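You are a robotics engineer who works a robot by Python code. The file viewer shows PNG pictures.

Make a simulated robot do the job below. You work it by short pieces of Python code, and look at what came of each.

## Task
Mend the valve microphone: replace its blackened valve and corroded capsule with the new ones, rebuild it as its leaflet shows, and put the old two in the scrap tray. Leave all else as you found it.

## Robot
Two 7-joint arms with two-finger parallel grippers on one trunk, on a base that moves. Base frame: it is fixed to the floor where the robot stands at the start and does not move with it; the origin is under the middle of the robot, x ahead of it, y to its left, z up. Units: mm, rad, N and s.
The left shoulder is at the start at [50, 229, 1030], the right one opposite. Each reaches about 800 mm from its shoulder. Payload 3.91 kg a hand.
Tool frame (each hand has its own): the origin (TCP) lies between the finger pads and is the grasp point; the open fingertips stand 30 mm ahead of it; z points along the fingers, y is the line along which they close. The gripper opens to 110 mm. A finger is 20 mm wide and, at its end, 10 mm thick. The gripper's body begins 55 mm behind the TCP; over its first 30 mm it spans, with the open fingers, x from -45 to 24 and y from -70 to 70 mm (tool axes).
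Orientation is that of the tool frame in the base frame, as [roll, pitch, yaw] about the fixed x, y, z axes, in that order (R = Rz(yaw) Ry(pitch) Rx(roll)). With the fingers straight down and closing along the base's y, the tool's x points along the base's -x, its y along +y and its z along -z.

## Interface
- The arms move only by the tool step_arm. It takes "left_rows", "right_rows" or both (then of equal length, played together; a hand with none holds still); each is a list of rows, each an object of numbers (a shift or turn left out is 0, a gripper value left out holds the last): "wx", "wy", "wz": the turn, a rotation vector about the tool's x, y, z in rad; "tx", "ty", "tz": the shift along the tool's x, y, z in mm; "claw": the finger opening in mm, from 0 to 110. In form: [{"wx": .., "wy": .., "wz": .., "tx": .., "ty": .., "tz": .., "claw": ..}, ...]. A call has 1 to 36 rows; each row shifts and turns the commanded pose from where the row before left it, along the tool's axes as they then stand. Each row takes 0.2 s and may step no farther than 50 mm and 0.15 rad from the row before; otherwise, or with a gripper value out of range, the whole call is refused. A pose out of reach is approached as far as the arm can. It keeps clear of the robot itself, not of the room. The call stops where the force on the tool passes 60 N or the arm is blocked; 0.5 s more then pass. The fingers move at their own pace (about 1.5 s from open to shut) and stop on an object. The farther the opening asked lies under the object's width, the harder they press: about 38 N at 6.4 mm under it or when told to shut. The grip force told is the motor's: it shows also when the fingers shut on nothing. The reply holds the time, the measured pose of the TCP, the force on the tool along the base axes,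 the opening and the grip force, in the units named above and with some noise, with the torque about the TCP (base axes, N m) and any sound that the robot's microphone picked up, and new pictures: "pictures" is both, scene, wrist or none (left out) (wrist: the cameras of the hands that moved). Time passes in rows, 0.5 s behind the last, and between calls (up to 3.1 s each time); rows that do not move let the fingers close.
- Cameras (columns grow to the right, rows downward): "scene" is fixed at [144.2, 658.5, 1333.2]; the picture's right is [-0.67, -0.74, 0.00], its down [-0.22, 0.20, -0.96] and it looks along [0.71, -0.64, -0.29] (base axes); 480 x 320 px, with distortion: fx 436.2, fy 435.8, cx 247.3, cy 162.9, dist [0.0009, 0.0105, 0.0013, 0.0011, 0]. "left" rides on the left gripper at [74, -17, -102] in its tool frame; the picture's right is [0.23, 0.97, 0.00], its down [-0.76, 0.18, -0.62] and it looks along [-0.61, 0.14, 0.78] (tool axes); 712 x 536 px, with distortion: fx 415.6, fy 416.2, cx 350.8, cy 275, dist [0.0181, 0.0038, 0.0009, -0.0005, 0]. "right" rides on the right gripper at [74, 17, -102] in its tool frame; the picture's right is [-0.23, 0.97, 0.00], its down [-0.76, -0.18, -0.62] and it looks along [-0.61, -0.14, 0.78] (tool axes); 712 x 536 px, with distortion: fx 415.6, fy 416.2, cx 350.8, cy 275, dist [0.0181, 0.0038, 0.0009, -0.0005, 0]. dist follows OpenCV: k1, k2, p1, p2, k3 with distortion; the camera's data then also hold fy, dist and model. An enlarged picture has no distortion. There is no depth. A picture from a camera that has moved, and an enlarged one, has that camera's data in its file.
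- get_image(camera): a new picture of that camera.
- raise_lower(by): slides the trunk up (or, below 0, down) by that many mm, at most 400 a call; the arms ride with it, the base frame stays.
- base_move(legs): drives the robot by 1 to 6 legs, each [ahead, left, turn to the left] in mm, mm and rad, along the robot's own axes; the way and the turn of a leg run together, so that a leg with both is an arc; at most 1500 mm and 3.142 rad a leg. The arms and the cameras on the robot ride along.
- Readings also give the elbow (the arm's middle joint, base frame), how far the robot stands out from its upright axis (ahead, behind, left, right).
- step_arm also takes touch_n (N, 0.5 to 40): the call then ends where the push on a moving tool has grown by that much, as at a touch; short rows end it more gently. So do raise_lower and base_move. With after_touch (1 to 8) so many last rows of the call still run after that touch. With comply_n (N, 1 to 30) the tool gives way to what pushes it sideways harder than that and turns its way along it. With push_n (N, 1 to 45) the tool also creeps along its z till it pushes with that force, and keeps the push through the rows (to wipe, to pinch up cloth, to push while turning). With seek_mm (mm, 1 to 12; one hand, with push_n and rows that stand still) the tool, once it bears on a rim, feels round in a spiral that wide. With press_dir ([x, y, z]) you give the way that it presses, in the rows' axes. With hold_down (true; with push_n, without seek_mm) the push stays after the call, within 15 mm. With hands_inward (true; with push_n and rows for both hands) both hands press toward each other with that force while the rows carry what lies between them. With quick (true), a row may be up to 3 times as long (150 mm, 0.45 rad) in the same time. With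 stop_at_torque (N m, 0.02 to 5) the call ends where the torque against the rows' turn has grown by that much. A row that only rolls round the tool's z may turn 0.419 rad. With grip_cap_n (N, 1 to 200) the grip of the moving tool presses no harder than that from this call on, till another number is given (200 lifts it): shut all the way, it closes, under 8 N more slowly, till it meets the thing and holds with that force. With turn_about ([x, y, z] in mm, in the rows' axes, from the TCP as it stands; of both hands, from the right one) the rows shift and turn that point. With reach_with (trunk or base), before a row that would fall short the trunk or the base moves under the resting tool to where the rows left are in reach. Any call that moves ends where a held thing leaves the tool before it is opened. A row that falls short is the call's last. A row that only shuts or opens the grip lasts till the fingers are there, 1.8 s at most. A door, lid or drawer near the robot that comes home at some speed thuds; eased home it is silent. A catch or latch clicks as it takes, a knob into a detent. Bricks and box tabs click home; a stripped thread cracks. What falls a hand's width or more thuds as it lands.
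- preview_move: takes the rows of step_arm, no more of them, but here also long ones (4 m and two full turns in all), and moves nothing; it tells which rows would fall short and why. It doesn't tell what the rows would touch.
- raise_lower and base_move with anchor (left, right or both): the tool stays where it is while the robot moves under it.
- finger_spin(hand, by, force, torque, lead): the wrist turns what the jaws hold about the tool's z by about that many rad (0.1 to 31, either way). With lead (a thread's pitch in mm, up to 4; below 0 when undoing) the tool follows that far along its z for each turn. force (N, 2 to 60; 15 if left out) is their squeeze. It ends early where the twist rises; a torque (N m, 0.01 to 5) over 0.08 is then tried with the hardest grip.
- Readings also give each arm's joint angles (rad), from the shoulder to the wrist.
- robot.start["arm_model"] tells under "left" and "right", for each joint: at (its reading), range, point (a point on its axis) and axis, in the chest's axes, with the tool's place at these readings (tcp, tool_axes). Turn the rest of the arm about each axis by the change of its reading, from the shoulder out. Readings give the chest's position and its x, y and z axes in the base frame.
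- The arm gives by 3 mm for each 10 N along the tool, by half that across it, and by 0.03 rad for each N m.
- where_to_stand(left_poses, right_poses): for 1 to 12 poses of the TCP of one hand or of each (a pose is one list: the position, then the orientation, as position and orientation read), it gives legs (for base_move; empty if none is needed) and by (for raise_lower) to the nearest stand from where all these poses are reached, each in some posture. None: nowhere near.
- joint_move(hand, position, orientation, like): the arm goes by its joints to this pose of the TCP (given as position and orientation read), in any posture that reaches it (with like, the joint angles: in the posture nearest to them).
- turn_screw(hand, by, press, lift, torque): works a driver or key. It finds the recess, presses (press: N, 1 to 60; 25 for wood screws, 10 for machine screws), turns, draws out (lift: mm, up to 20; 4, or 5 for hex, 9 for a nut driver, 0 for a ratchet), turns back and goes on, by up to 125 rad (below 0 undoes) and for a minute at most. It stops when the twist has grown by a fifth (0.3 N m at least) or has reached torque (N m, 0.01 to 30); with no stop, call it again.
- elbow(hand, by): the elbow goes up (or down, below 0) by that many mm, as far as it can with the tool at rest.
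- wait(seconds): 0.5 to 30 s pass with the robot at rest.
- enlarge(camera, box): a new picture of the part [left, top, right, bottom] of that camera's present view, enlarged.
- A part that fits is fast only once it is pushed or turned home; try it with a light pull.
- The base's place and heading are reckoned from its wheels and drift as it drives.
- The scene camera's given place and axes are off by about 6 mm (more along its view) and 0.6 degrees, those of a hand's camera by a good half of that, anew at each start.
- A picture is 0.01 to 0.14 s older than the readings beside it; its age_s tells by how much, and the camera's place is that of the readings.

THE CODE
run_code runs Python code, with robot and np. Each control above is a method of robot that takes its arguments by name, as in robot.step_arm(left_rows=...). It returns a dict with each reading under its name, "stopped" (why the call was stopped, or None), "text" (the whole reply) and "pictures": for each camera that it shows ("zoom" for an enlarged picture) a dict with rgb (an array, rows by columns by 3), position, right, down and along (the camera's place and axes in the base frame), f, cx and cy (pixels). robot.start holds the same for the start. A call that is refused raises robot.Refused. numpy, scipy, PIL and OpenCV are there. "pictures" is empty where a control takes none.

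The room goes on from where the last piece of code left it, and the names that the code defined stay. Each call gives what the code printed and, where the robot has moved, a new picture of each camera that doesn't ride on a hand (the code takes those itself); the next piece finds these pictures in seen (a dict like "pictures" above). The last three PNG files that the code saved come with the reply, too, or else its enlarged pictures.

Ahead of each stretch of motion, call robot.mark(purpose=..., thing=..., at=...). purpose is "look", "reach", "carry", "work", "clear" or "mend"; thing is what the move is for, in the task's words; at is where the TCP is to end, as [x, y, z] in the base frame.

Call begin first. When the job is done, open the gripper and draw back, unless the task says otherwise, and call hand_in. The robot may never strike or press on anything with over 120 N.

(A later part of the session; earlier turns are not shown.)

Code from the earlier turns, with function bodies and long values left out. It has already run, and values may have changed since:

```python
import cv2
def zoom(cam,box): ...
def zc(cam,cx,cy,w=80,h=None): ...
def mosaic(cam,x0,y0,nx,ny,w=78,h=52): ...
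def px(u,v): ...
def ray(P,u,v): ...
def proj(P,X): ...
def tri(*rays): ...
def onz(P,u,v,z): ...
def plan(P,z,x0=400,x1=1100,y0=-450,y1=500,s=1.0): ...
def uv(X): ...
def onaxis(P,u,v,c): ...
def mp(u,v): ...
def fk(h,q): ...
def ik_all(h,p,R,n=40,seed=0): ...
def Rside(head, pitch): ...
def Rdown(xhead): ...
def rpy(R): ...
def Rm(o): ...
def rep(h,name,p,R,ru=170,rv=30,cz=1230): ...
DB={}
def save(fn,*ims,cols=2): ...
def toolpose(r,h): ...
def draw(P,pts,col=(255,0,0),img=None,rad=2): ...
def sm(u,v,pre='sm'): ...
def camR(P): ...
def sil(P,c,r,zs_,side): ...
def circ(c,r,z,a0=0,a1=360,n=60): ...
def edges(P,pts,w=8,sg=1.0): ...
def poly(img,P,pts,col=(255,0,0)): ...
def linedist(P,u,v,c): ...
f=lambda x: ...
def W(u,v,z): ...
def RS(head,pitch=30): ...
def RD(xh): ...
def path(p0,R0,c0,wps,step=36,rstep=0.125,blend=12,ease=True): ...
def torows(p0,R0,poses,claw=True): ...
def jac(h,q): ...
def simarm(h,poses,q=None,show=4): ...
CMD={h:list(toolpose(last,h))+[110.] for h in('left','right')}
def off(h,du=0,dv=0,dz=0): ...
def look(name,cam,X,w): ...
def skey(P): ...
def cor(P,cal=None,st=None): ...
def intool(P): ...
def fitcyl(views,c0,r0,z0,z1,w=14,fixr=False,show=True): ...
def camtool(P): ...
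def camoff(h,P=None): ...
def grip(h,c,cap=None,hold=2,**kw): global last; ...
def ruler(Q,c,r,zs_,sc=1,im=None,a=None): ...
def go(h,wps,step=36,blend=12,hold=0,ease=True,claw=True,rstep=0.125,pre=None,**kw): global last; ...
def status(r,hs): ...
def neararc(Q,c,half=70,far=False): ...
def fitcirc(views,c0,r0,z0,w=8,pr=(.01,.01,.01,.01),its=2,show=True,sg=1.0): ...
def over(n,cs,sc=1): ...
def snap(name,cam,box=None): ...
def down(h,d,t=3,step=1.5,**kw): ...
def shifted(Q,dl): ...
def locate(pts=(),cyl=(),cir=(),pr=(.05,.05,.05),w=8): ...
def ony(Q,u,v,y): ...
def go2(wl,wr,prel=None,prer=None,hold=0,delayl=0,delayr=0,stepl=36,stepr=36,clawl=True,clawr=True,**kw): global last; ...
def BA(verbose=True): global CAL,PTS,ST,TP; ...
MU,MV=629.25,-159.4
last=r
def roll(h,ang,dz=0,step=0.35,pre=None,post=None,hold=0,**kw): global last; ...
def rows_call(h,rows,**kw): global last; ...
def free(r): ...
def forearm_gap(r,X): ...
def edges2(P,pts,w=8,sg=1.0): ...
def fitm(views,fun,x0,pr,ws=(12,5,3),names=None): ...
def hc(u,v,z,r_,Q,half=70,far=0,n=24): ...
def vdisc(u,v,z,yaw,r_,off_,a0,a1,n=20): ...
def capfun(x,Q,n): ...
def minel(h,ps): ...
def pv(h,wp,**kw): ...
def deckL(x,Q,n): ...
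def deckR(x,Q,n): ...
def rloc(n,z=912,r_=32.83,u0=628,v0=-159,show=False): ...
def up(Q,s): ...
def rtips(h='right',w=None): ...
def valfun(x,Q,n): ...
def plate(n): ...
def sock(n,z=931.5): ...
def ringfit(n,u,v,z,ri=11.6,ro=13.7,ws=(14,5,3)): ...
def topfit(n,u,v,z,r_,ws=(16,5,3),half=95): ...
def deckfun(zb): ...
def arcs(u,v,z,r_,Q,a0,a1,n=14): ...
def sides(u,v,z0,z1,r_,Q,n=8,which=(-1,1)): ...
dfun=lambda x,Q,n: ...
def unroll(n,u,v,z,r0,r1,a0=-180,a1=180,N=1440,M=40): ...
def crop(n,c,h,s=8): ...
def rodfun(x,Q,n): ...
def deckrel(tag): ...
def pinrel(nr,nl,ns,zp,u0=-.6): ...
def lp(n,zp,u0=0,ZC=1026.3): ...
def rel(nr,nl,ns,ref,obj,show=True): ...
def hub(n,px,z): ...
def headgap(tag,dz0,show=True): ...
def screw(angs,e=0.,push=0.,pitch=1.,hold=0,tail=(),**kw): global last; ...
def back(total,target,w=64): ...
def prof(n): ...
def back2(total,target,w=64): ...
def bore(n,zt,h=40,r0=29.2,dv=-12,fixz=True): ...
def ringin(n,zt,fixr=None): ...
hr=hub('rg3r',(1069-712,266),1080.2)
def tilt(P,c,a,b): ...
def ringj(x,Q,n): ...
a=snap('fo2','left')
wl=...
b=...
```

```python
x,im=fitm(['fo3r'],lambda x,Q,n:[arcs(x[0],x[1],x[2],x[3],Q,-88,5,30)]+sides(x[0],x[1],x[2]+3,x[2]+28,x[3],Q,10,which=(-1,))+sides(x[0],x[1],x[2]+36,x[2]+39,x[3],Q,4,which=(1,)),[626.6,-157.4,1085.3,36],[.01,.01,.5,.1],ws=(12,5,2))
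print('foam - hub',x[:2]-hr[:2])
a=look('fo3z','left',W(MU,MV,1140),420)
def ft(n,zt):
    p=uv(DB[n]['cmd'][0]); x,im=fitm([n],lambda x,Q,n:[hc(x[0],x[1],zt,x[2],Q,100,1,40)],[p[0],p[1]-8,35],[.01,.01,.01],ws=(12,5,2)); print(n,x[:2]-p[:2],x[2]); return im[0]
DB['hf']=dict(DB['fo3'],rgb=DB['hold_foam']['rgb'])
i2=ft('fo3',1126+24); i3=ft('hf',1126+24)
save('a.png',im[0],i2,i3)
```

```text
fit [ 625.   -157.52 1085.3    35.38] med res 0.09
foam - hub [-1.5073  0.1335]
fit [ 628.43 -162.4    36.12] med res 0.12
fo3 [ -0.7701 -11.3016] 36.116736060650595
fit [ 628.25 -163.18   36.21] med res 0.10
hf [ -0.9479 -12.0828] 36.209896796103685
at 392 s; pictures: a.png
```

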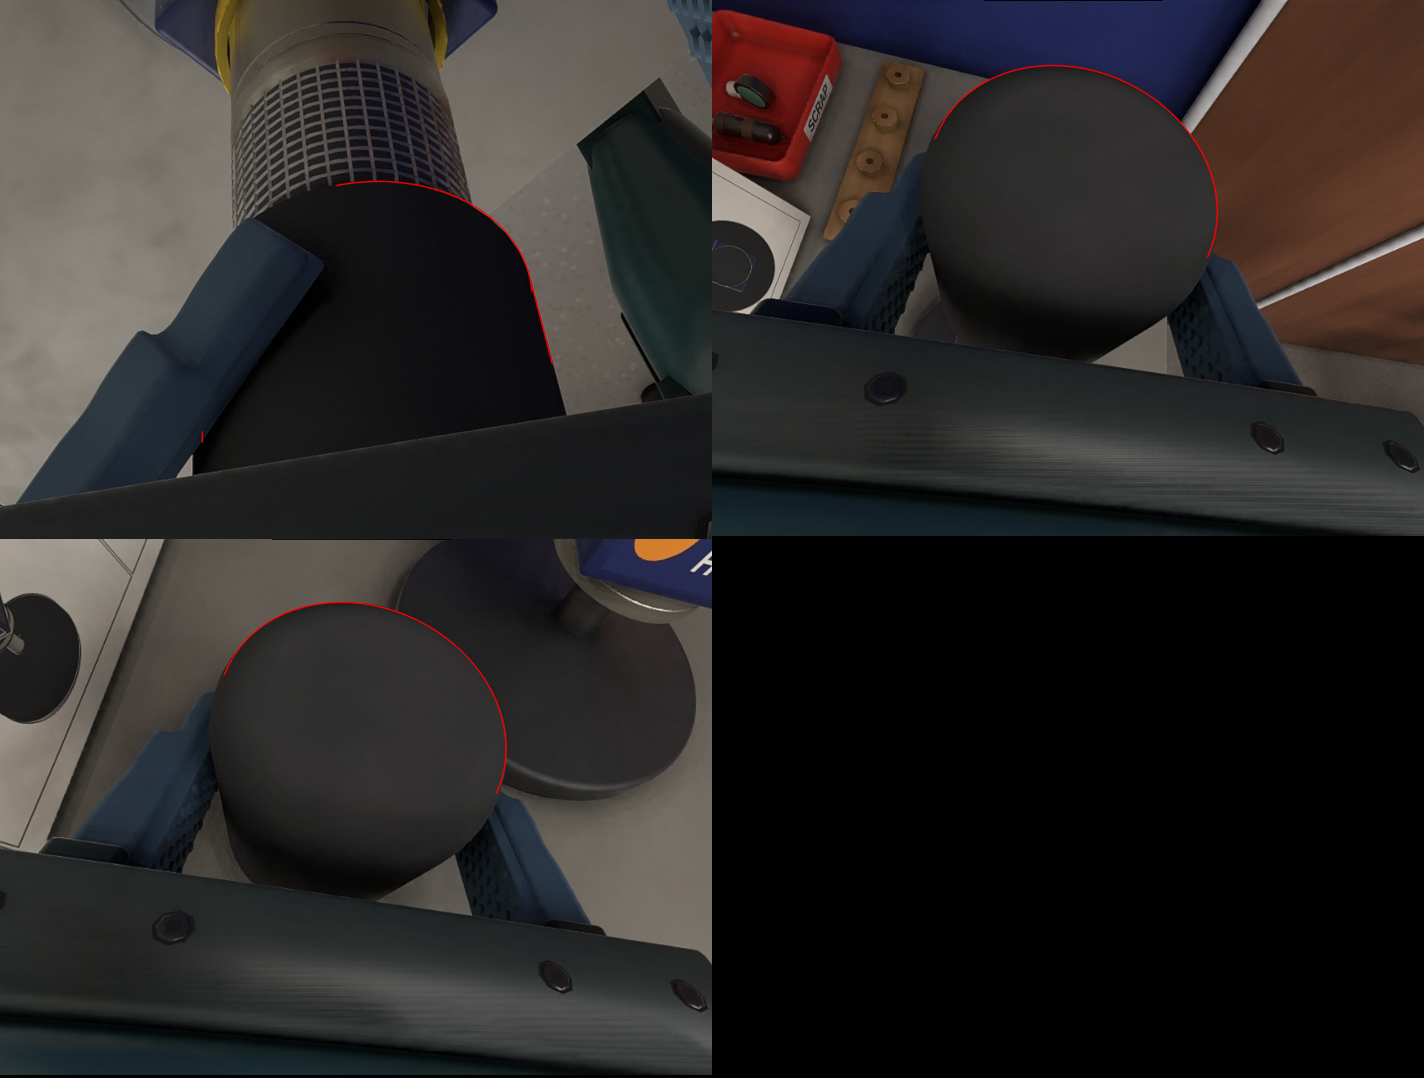

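```python
x,im=fitm(['fo3r'],lambda x,Q,n:[arcs(x[0],x[1],x[2],x[3],Q,-88,5,30),arcs(x[0],x[1],x[2],x[3],Q,22,38,8)]+sides(x[0],x[1],x[2]+3,x[2]+32,x[3],Q,10,which=(-1,))+sides(x[0],x[1],x[2]+42,x[2]+45,x[3],Q,10,which=(1,)),[626.0,-157.0,1085.3,36.2],[.01,.01,.5,.1],ws=(8,4,2))
print('foam - hub',x[:2]-hr[:2])
save('a.png',im[0])
```

```text
fit [ 624.93 -156.31 1085.3    36.39] med res 0.05
foam - hub [-1.5831  1.3399]
at 392 s; pictures: a.png
```

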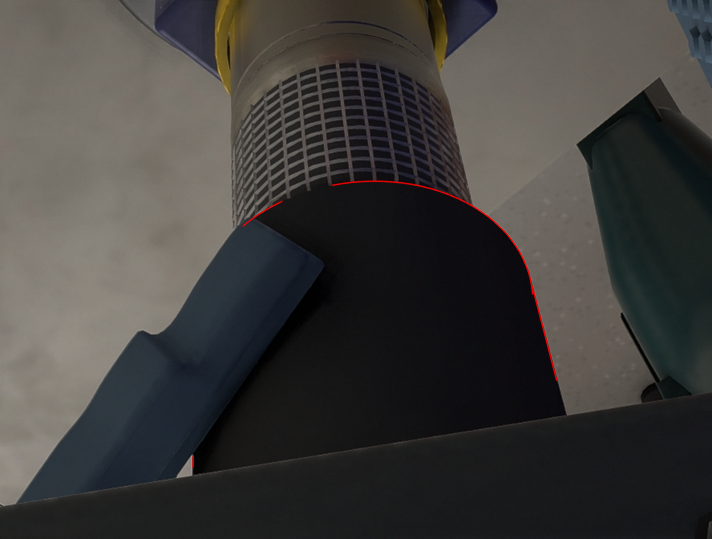

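```python
r=go('left',[(W(629.3,-151.55,1122),None,None,3),(W(629.3,-151.55,1106),None,None,5),(W(629.3,-151.55,1067),None,None,12),(W(629.3,-151.55,1055),None,None,1.6)],blend=.5,ease=False,claw=False,touch_n=5)
a=snap('fo4','left'); b=look('fo4r','right',W(MU,MV,1030),220)
save('a.png',a,b,DB['L4'])
```

```text
left t=396.7 uvz [ 627.3 -151.1 1060.3] err [-2.   0.5  0. ] rot [-0.002 -0.     0.   ] F [ 0.9 -0.1  1. ] T [-0.03  0.01  0.01] w 71.3 g 18.2 elb [ 523.  292. 1163.] q [ 1.4   0.1  -1.54  1.38  1.88 -0.58  2.58] chest 1216.4
  >> ["stopped in row 16 (left hand): the force on the tool changed by as much as was asked; the commanded pose now lies on the row's line, as far along as the tool got"]
at 397 s; pictures: scene, a.png
```

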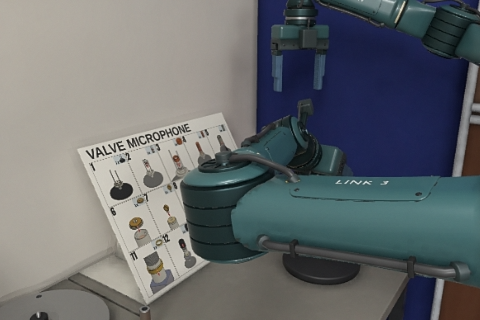

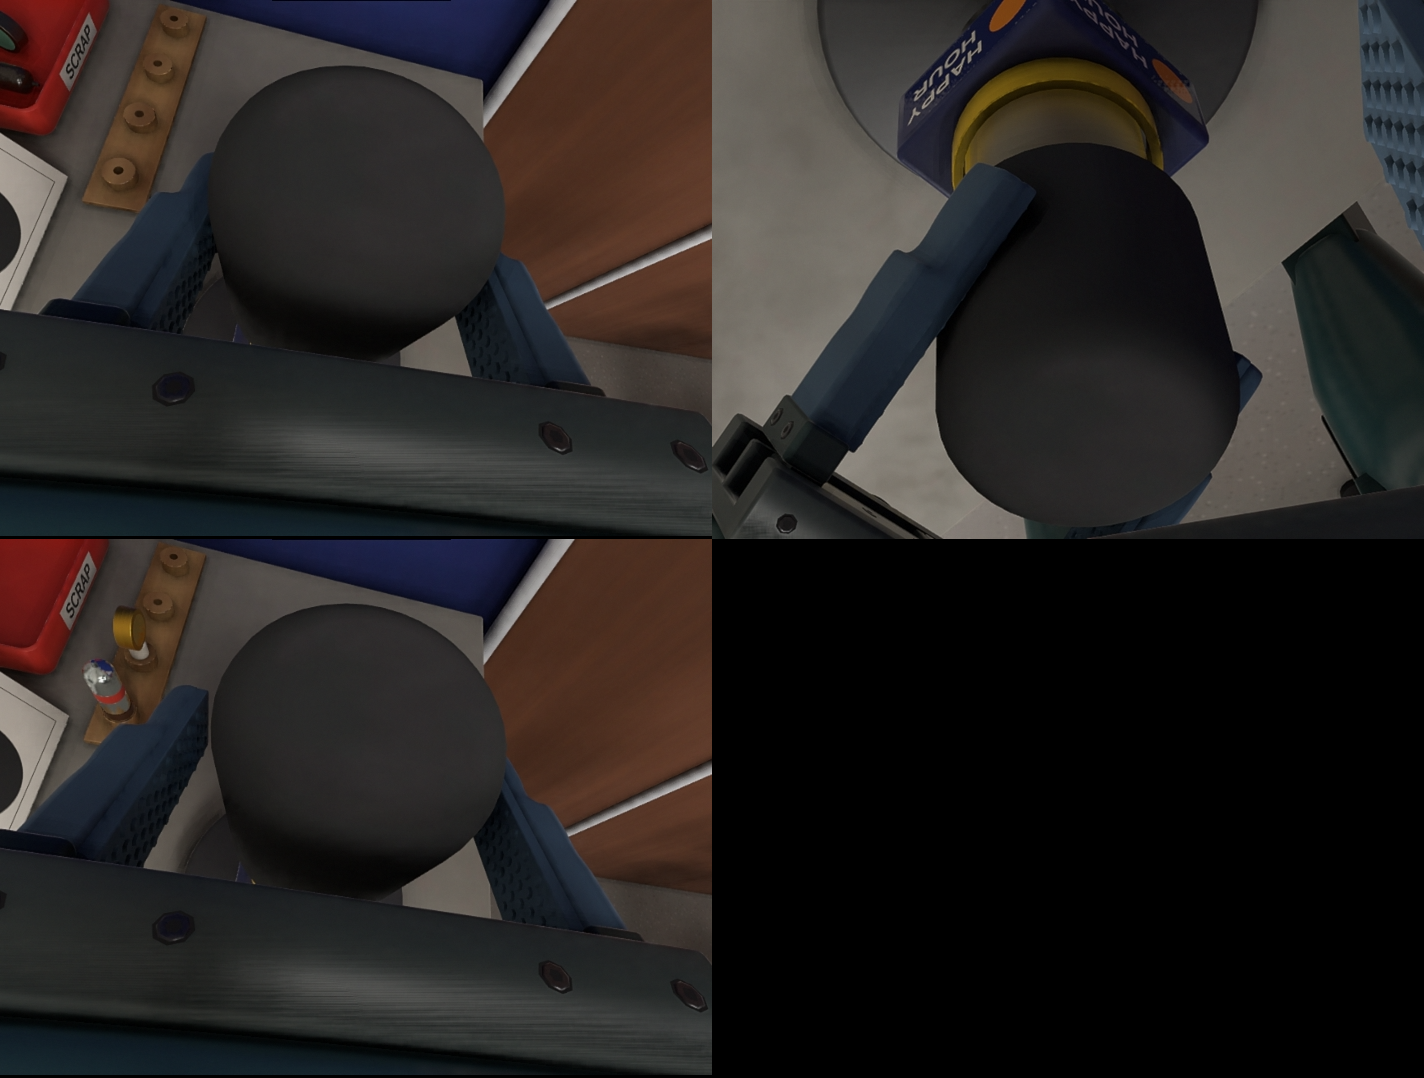

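```python
CMD['left'][0]=W(629.3,-151.55,1060.2)
wl=[(W(629.3,-85,1075),None,None,22),(W(700,60,965),RS(-90,22),None)]
if pv('left',wl):
    robot.mark(purpose='clear',thing='foam',at=list(W(700,60,965)))
    r=rows_call('left',[{'claw':92}])
    r=go('left',wl,hold=1)
    S=snap('endS','scene'); P=DB['Sfoam']
    c=look('endS1','scene',W(MU,MV,975),190); d=look('endS2','scene',W(885,-370,870),70)
    a=snap('endL','left'); b=snap('endR','right')
    save('a.png',S,DB['S'],c,d); save('b.png',a,b)
```

```text
elbow v [301. 321. 341. 361. 378. 393. 403. 409. 411. 411.] 
j4 [1.4  1.46 1.51 1.55 1.54 1.5  1.45 1.37 1.28 1.25]
10 every row is in reach
left t=397.2 uvz [ 627.2 -151.1 1060.2] err [-2.1  0.5  0. ] rot [-0.002 -0.     0.   ] F [-0.8 -0.1 -0.6] T [-0.02  0.01  0.03] w 92.1 g 0.1 elb [ 523.  292. 1163.] q [ 1.4   0.1  -1.54  1.38  1.88 -0.58  2.58] chest 1216.5
left t=399.7 uvz [701.   60.4 965.1] err [1.  0.4 0.1] rot [-0.     0.003 -0.004] F [ 0.4  0.1 -0.2] T [ 0.03  0.   -0.01] w 92.1 g 0.0 elb [ 460.  415. 1072.] q [ 1.01  0.49 -1.2   1.25  2.23 -0.91  1.77] chest 1216.7
at 400 s; pictures: scene, a.png, b.png
```

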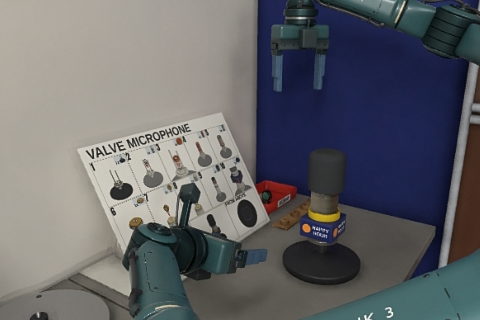

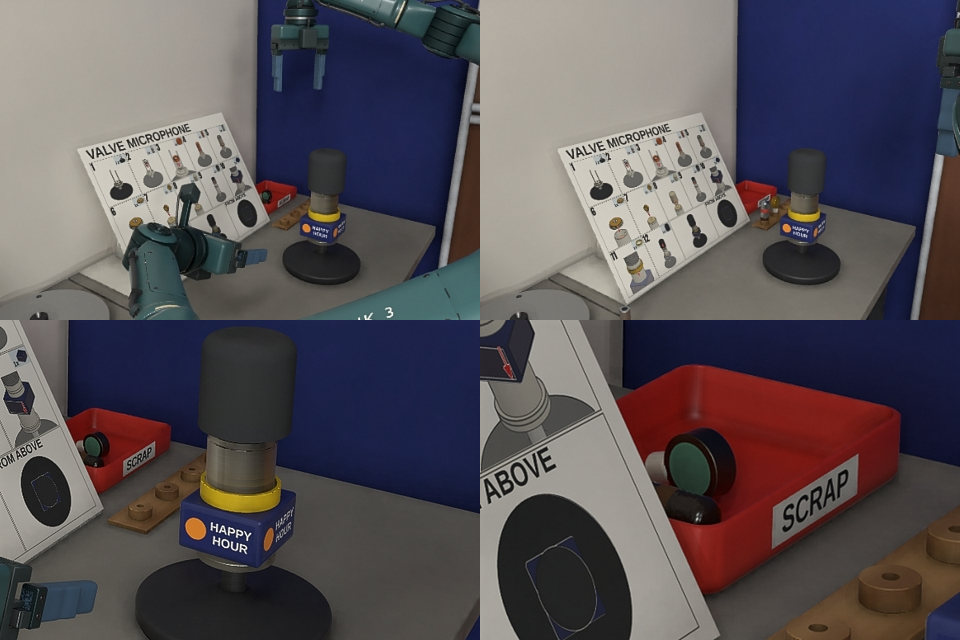

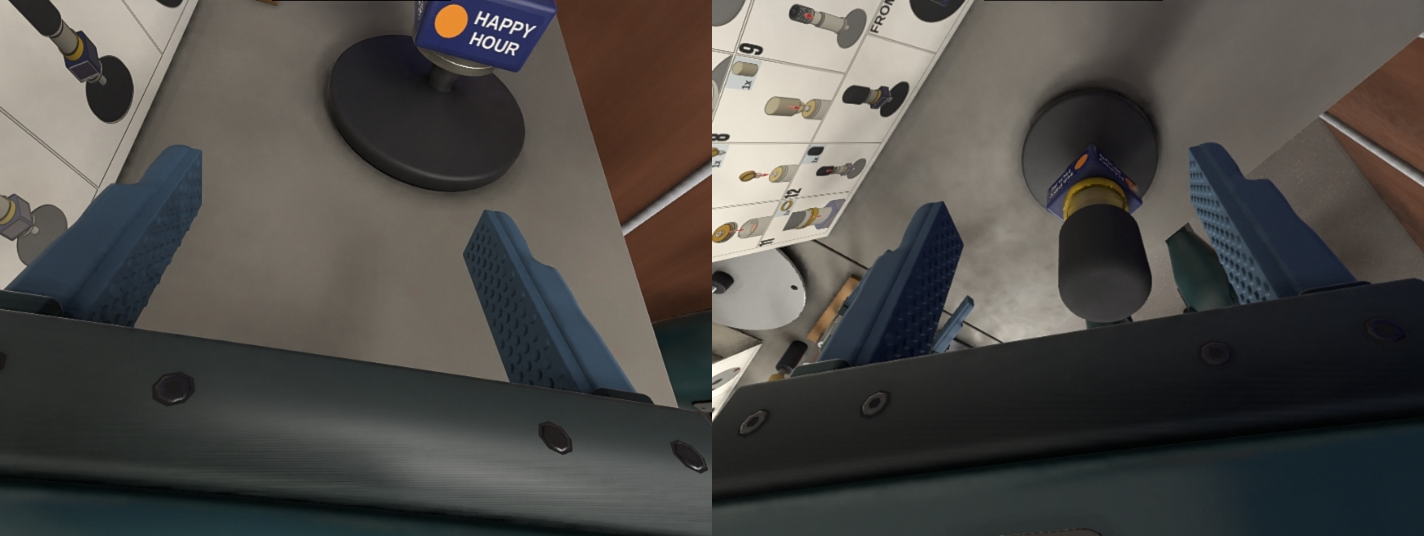

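```python
def warp(src,dst):
    A=DB[src];B=DB[dst]; H,Wd=B['rgb'].shape[:2]; x,y=np.meshgrid(np.arange(Wd),np.arange(H))
    d=((x-B['cx'])/B['f'])[...,None]*np.array(B['right'])+((y-B['cy'])/B['f'])[...,None]*np.array(B['down'])+np.array(B['along'])
    q=proj(A,(np.array(A['position'])+1000*d).reshape(-1,3)).reshape(H,Wd,2).astype(np.float32)
    return cv2.remap(A['rgb'],q[...,0],q[...,1],cv2.INTER_CUBIC)
ims=[]
for n in ('Sfoam','Sflag','Sbase'):
    B=DB[n]; X=np.array(B['position'])+950*(np.array(B['along'])+(240-B['cx'])/B['f']*np.array(B['right'])+(160-B['cy'])/B['f']*np.array(B['down']))
    look('e'+n,'scene',X,480*436.2/B['f']*1.1); w=warp('e'+n,n)
    df=np.clip(np.abs(w.astype(float)-B['rgb'])*3,0,255).astype(np.uint8); ims+=[B['rgb'],w,df]
save('a.png',*ims,cols=3)
S0=DB['S']['rgb'].astype(float); S1=DB['endS']['rgb'].astype(float)
save('b.png',cv2.resize(np.clip(np.abs(S1-S0)*3,0,255).astype(np.uint8),None,fx=2,fy=2))
```

```text
at 400 s; pictures: a.png, b.png
```

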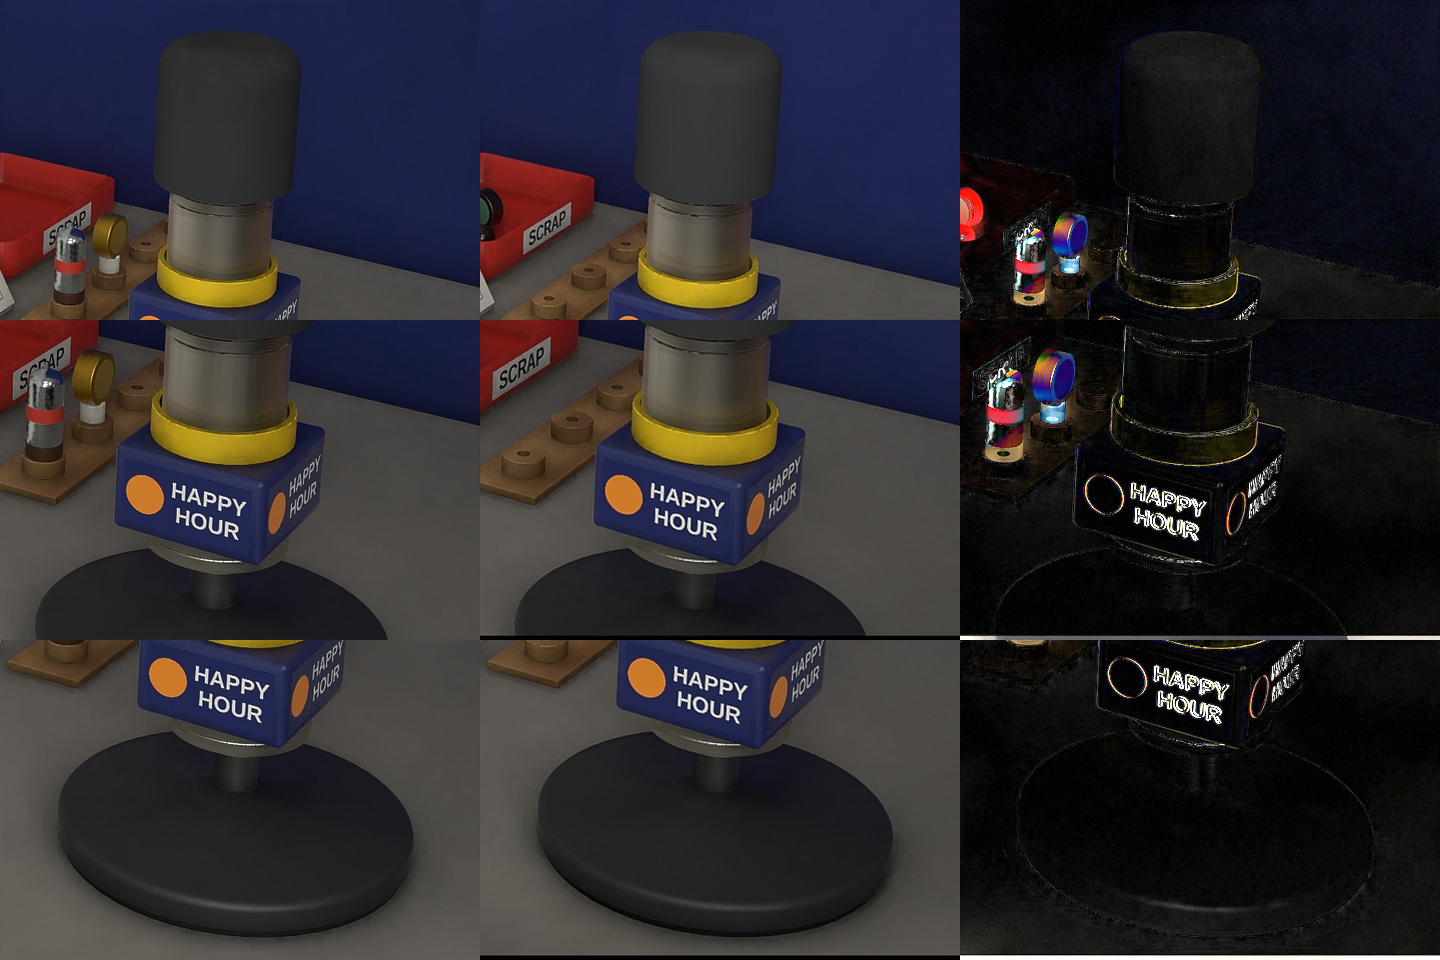

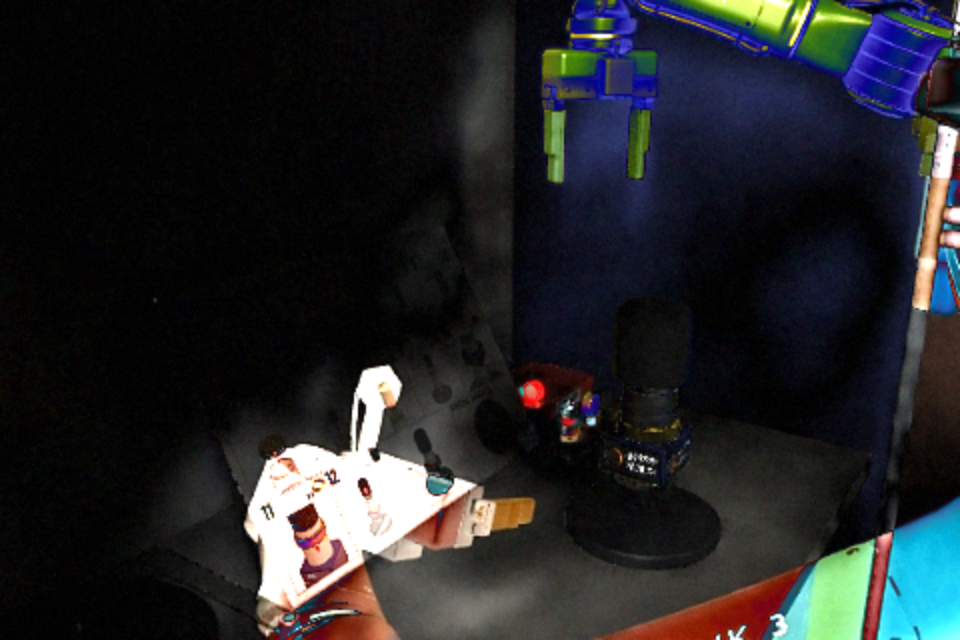

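Request:
hand_in()

```text
Handed in.
```

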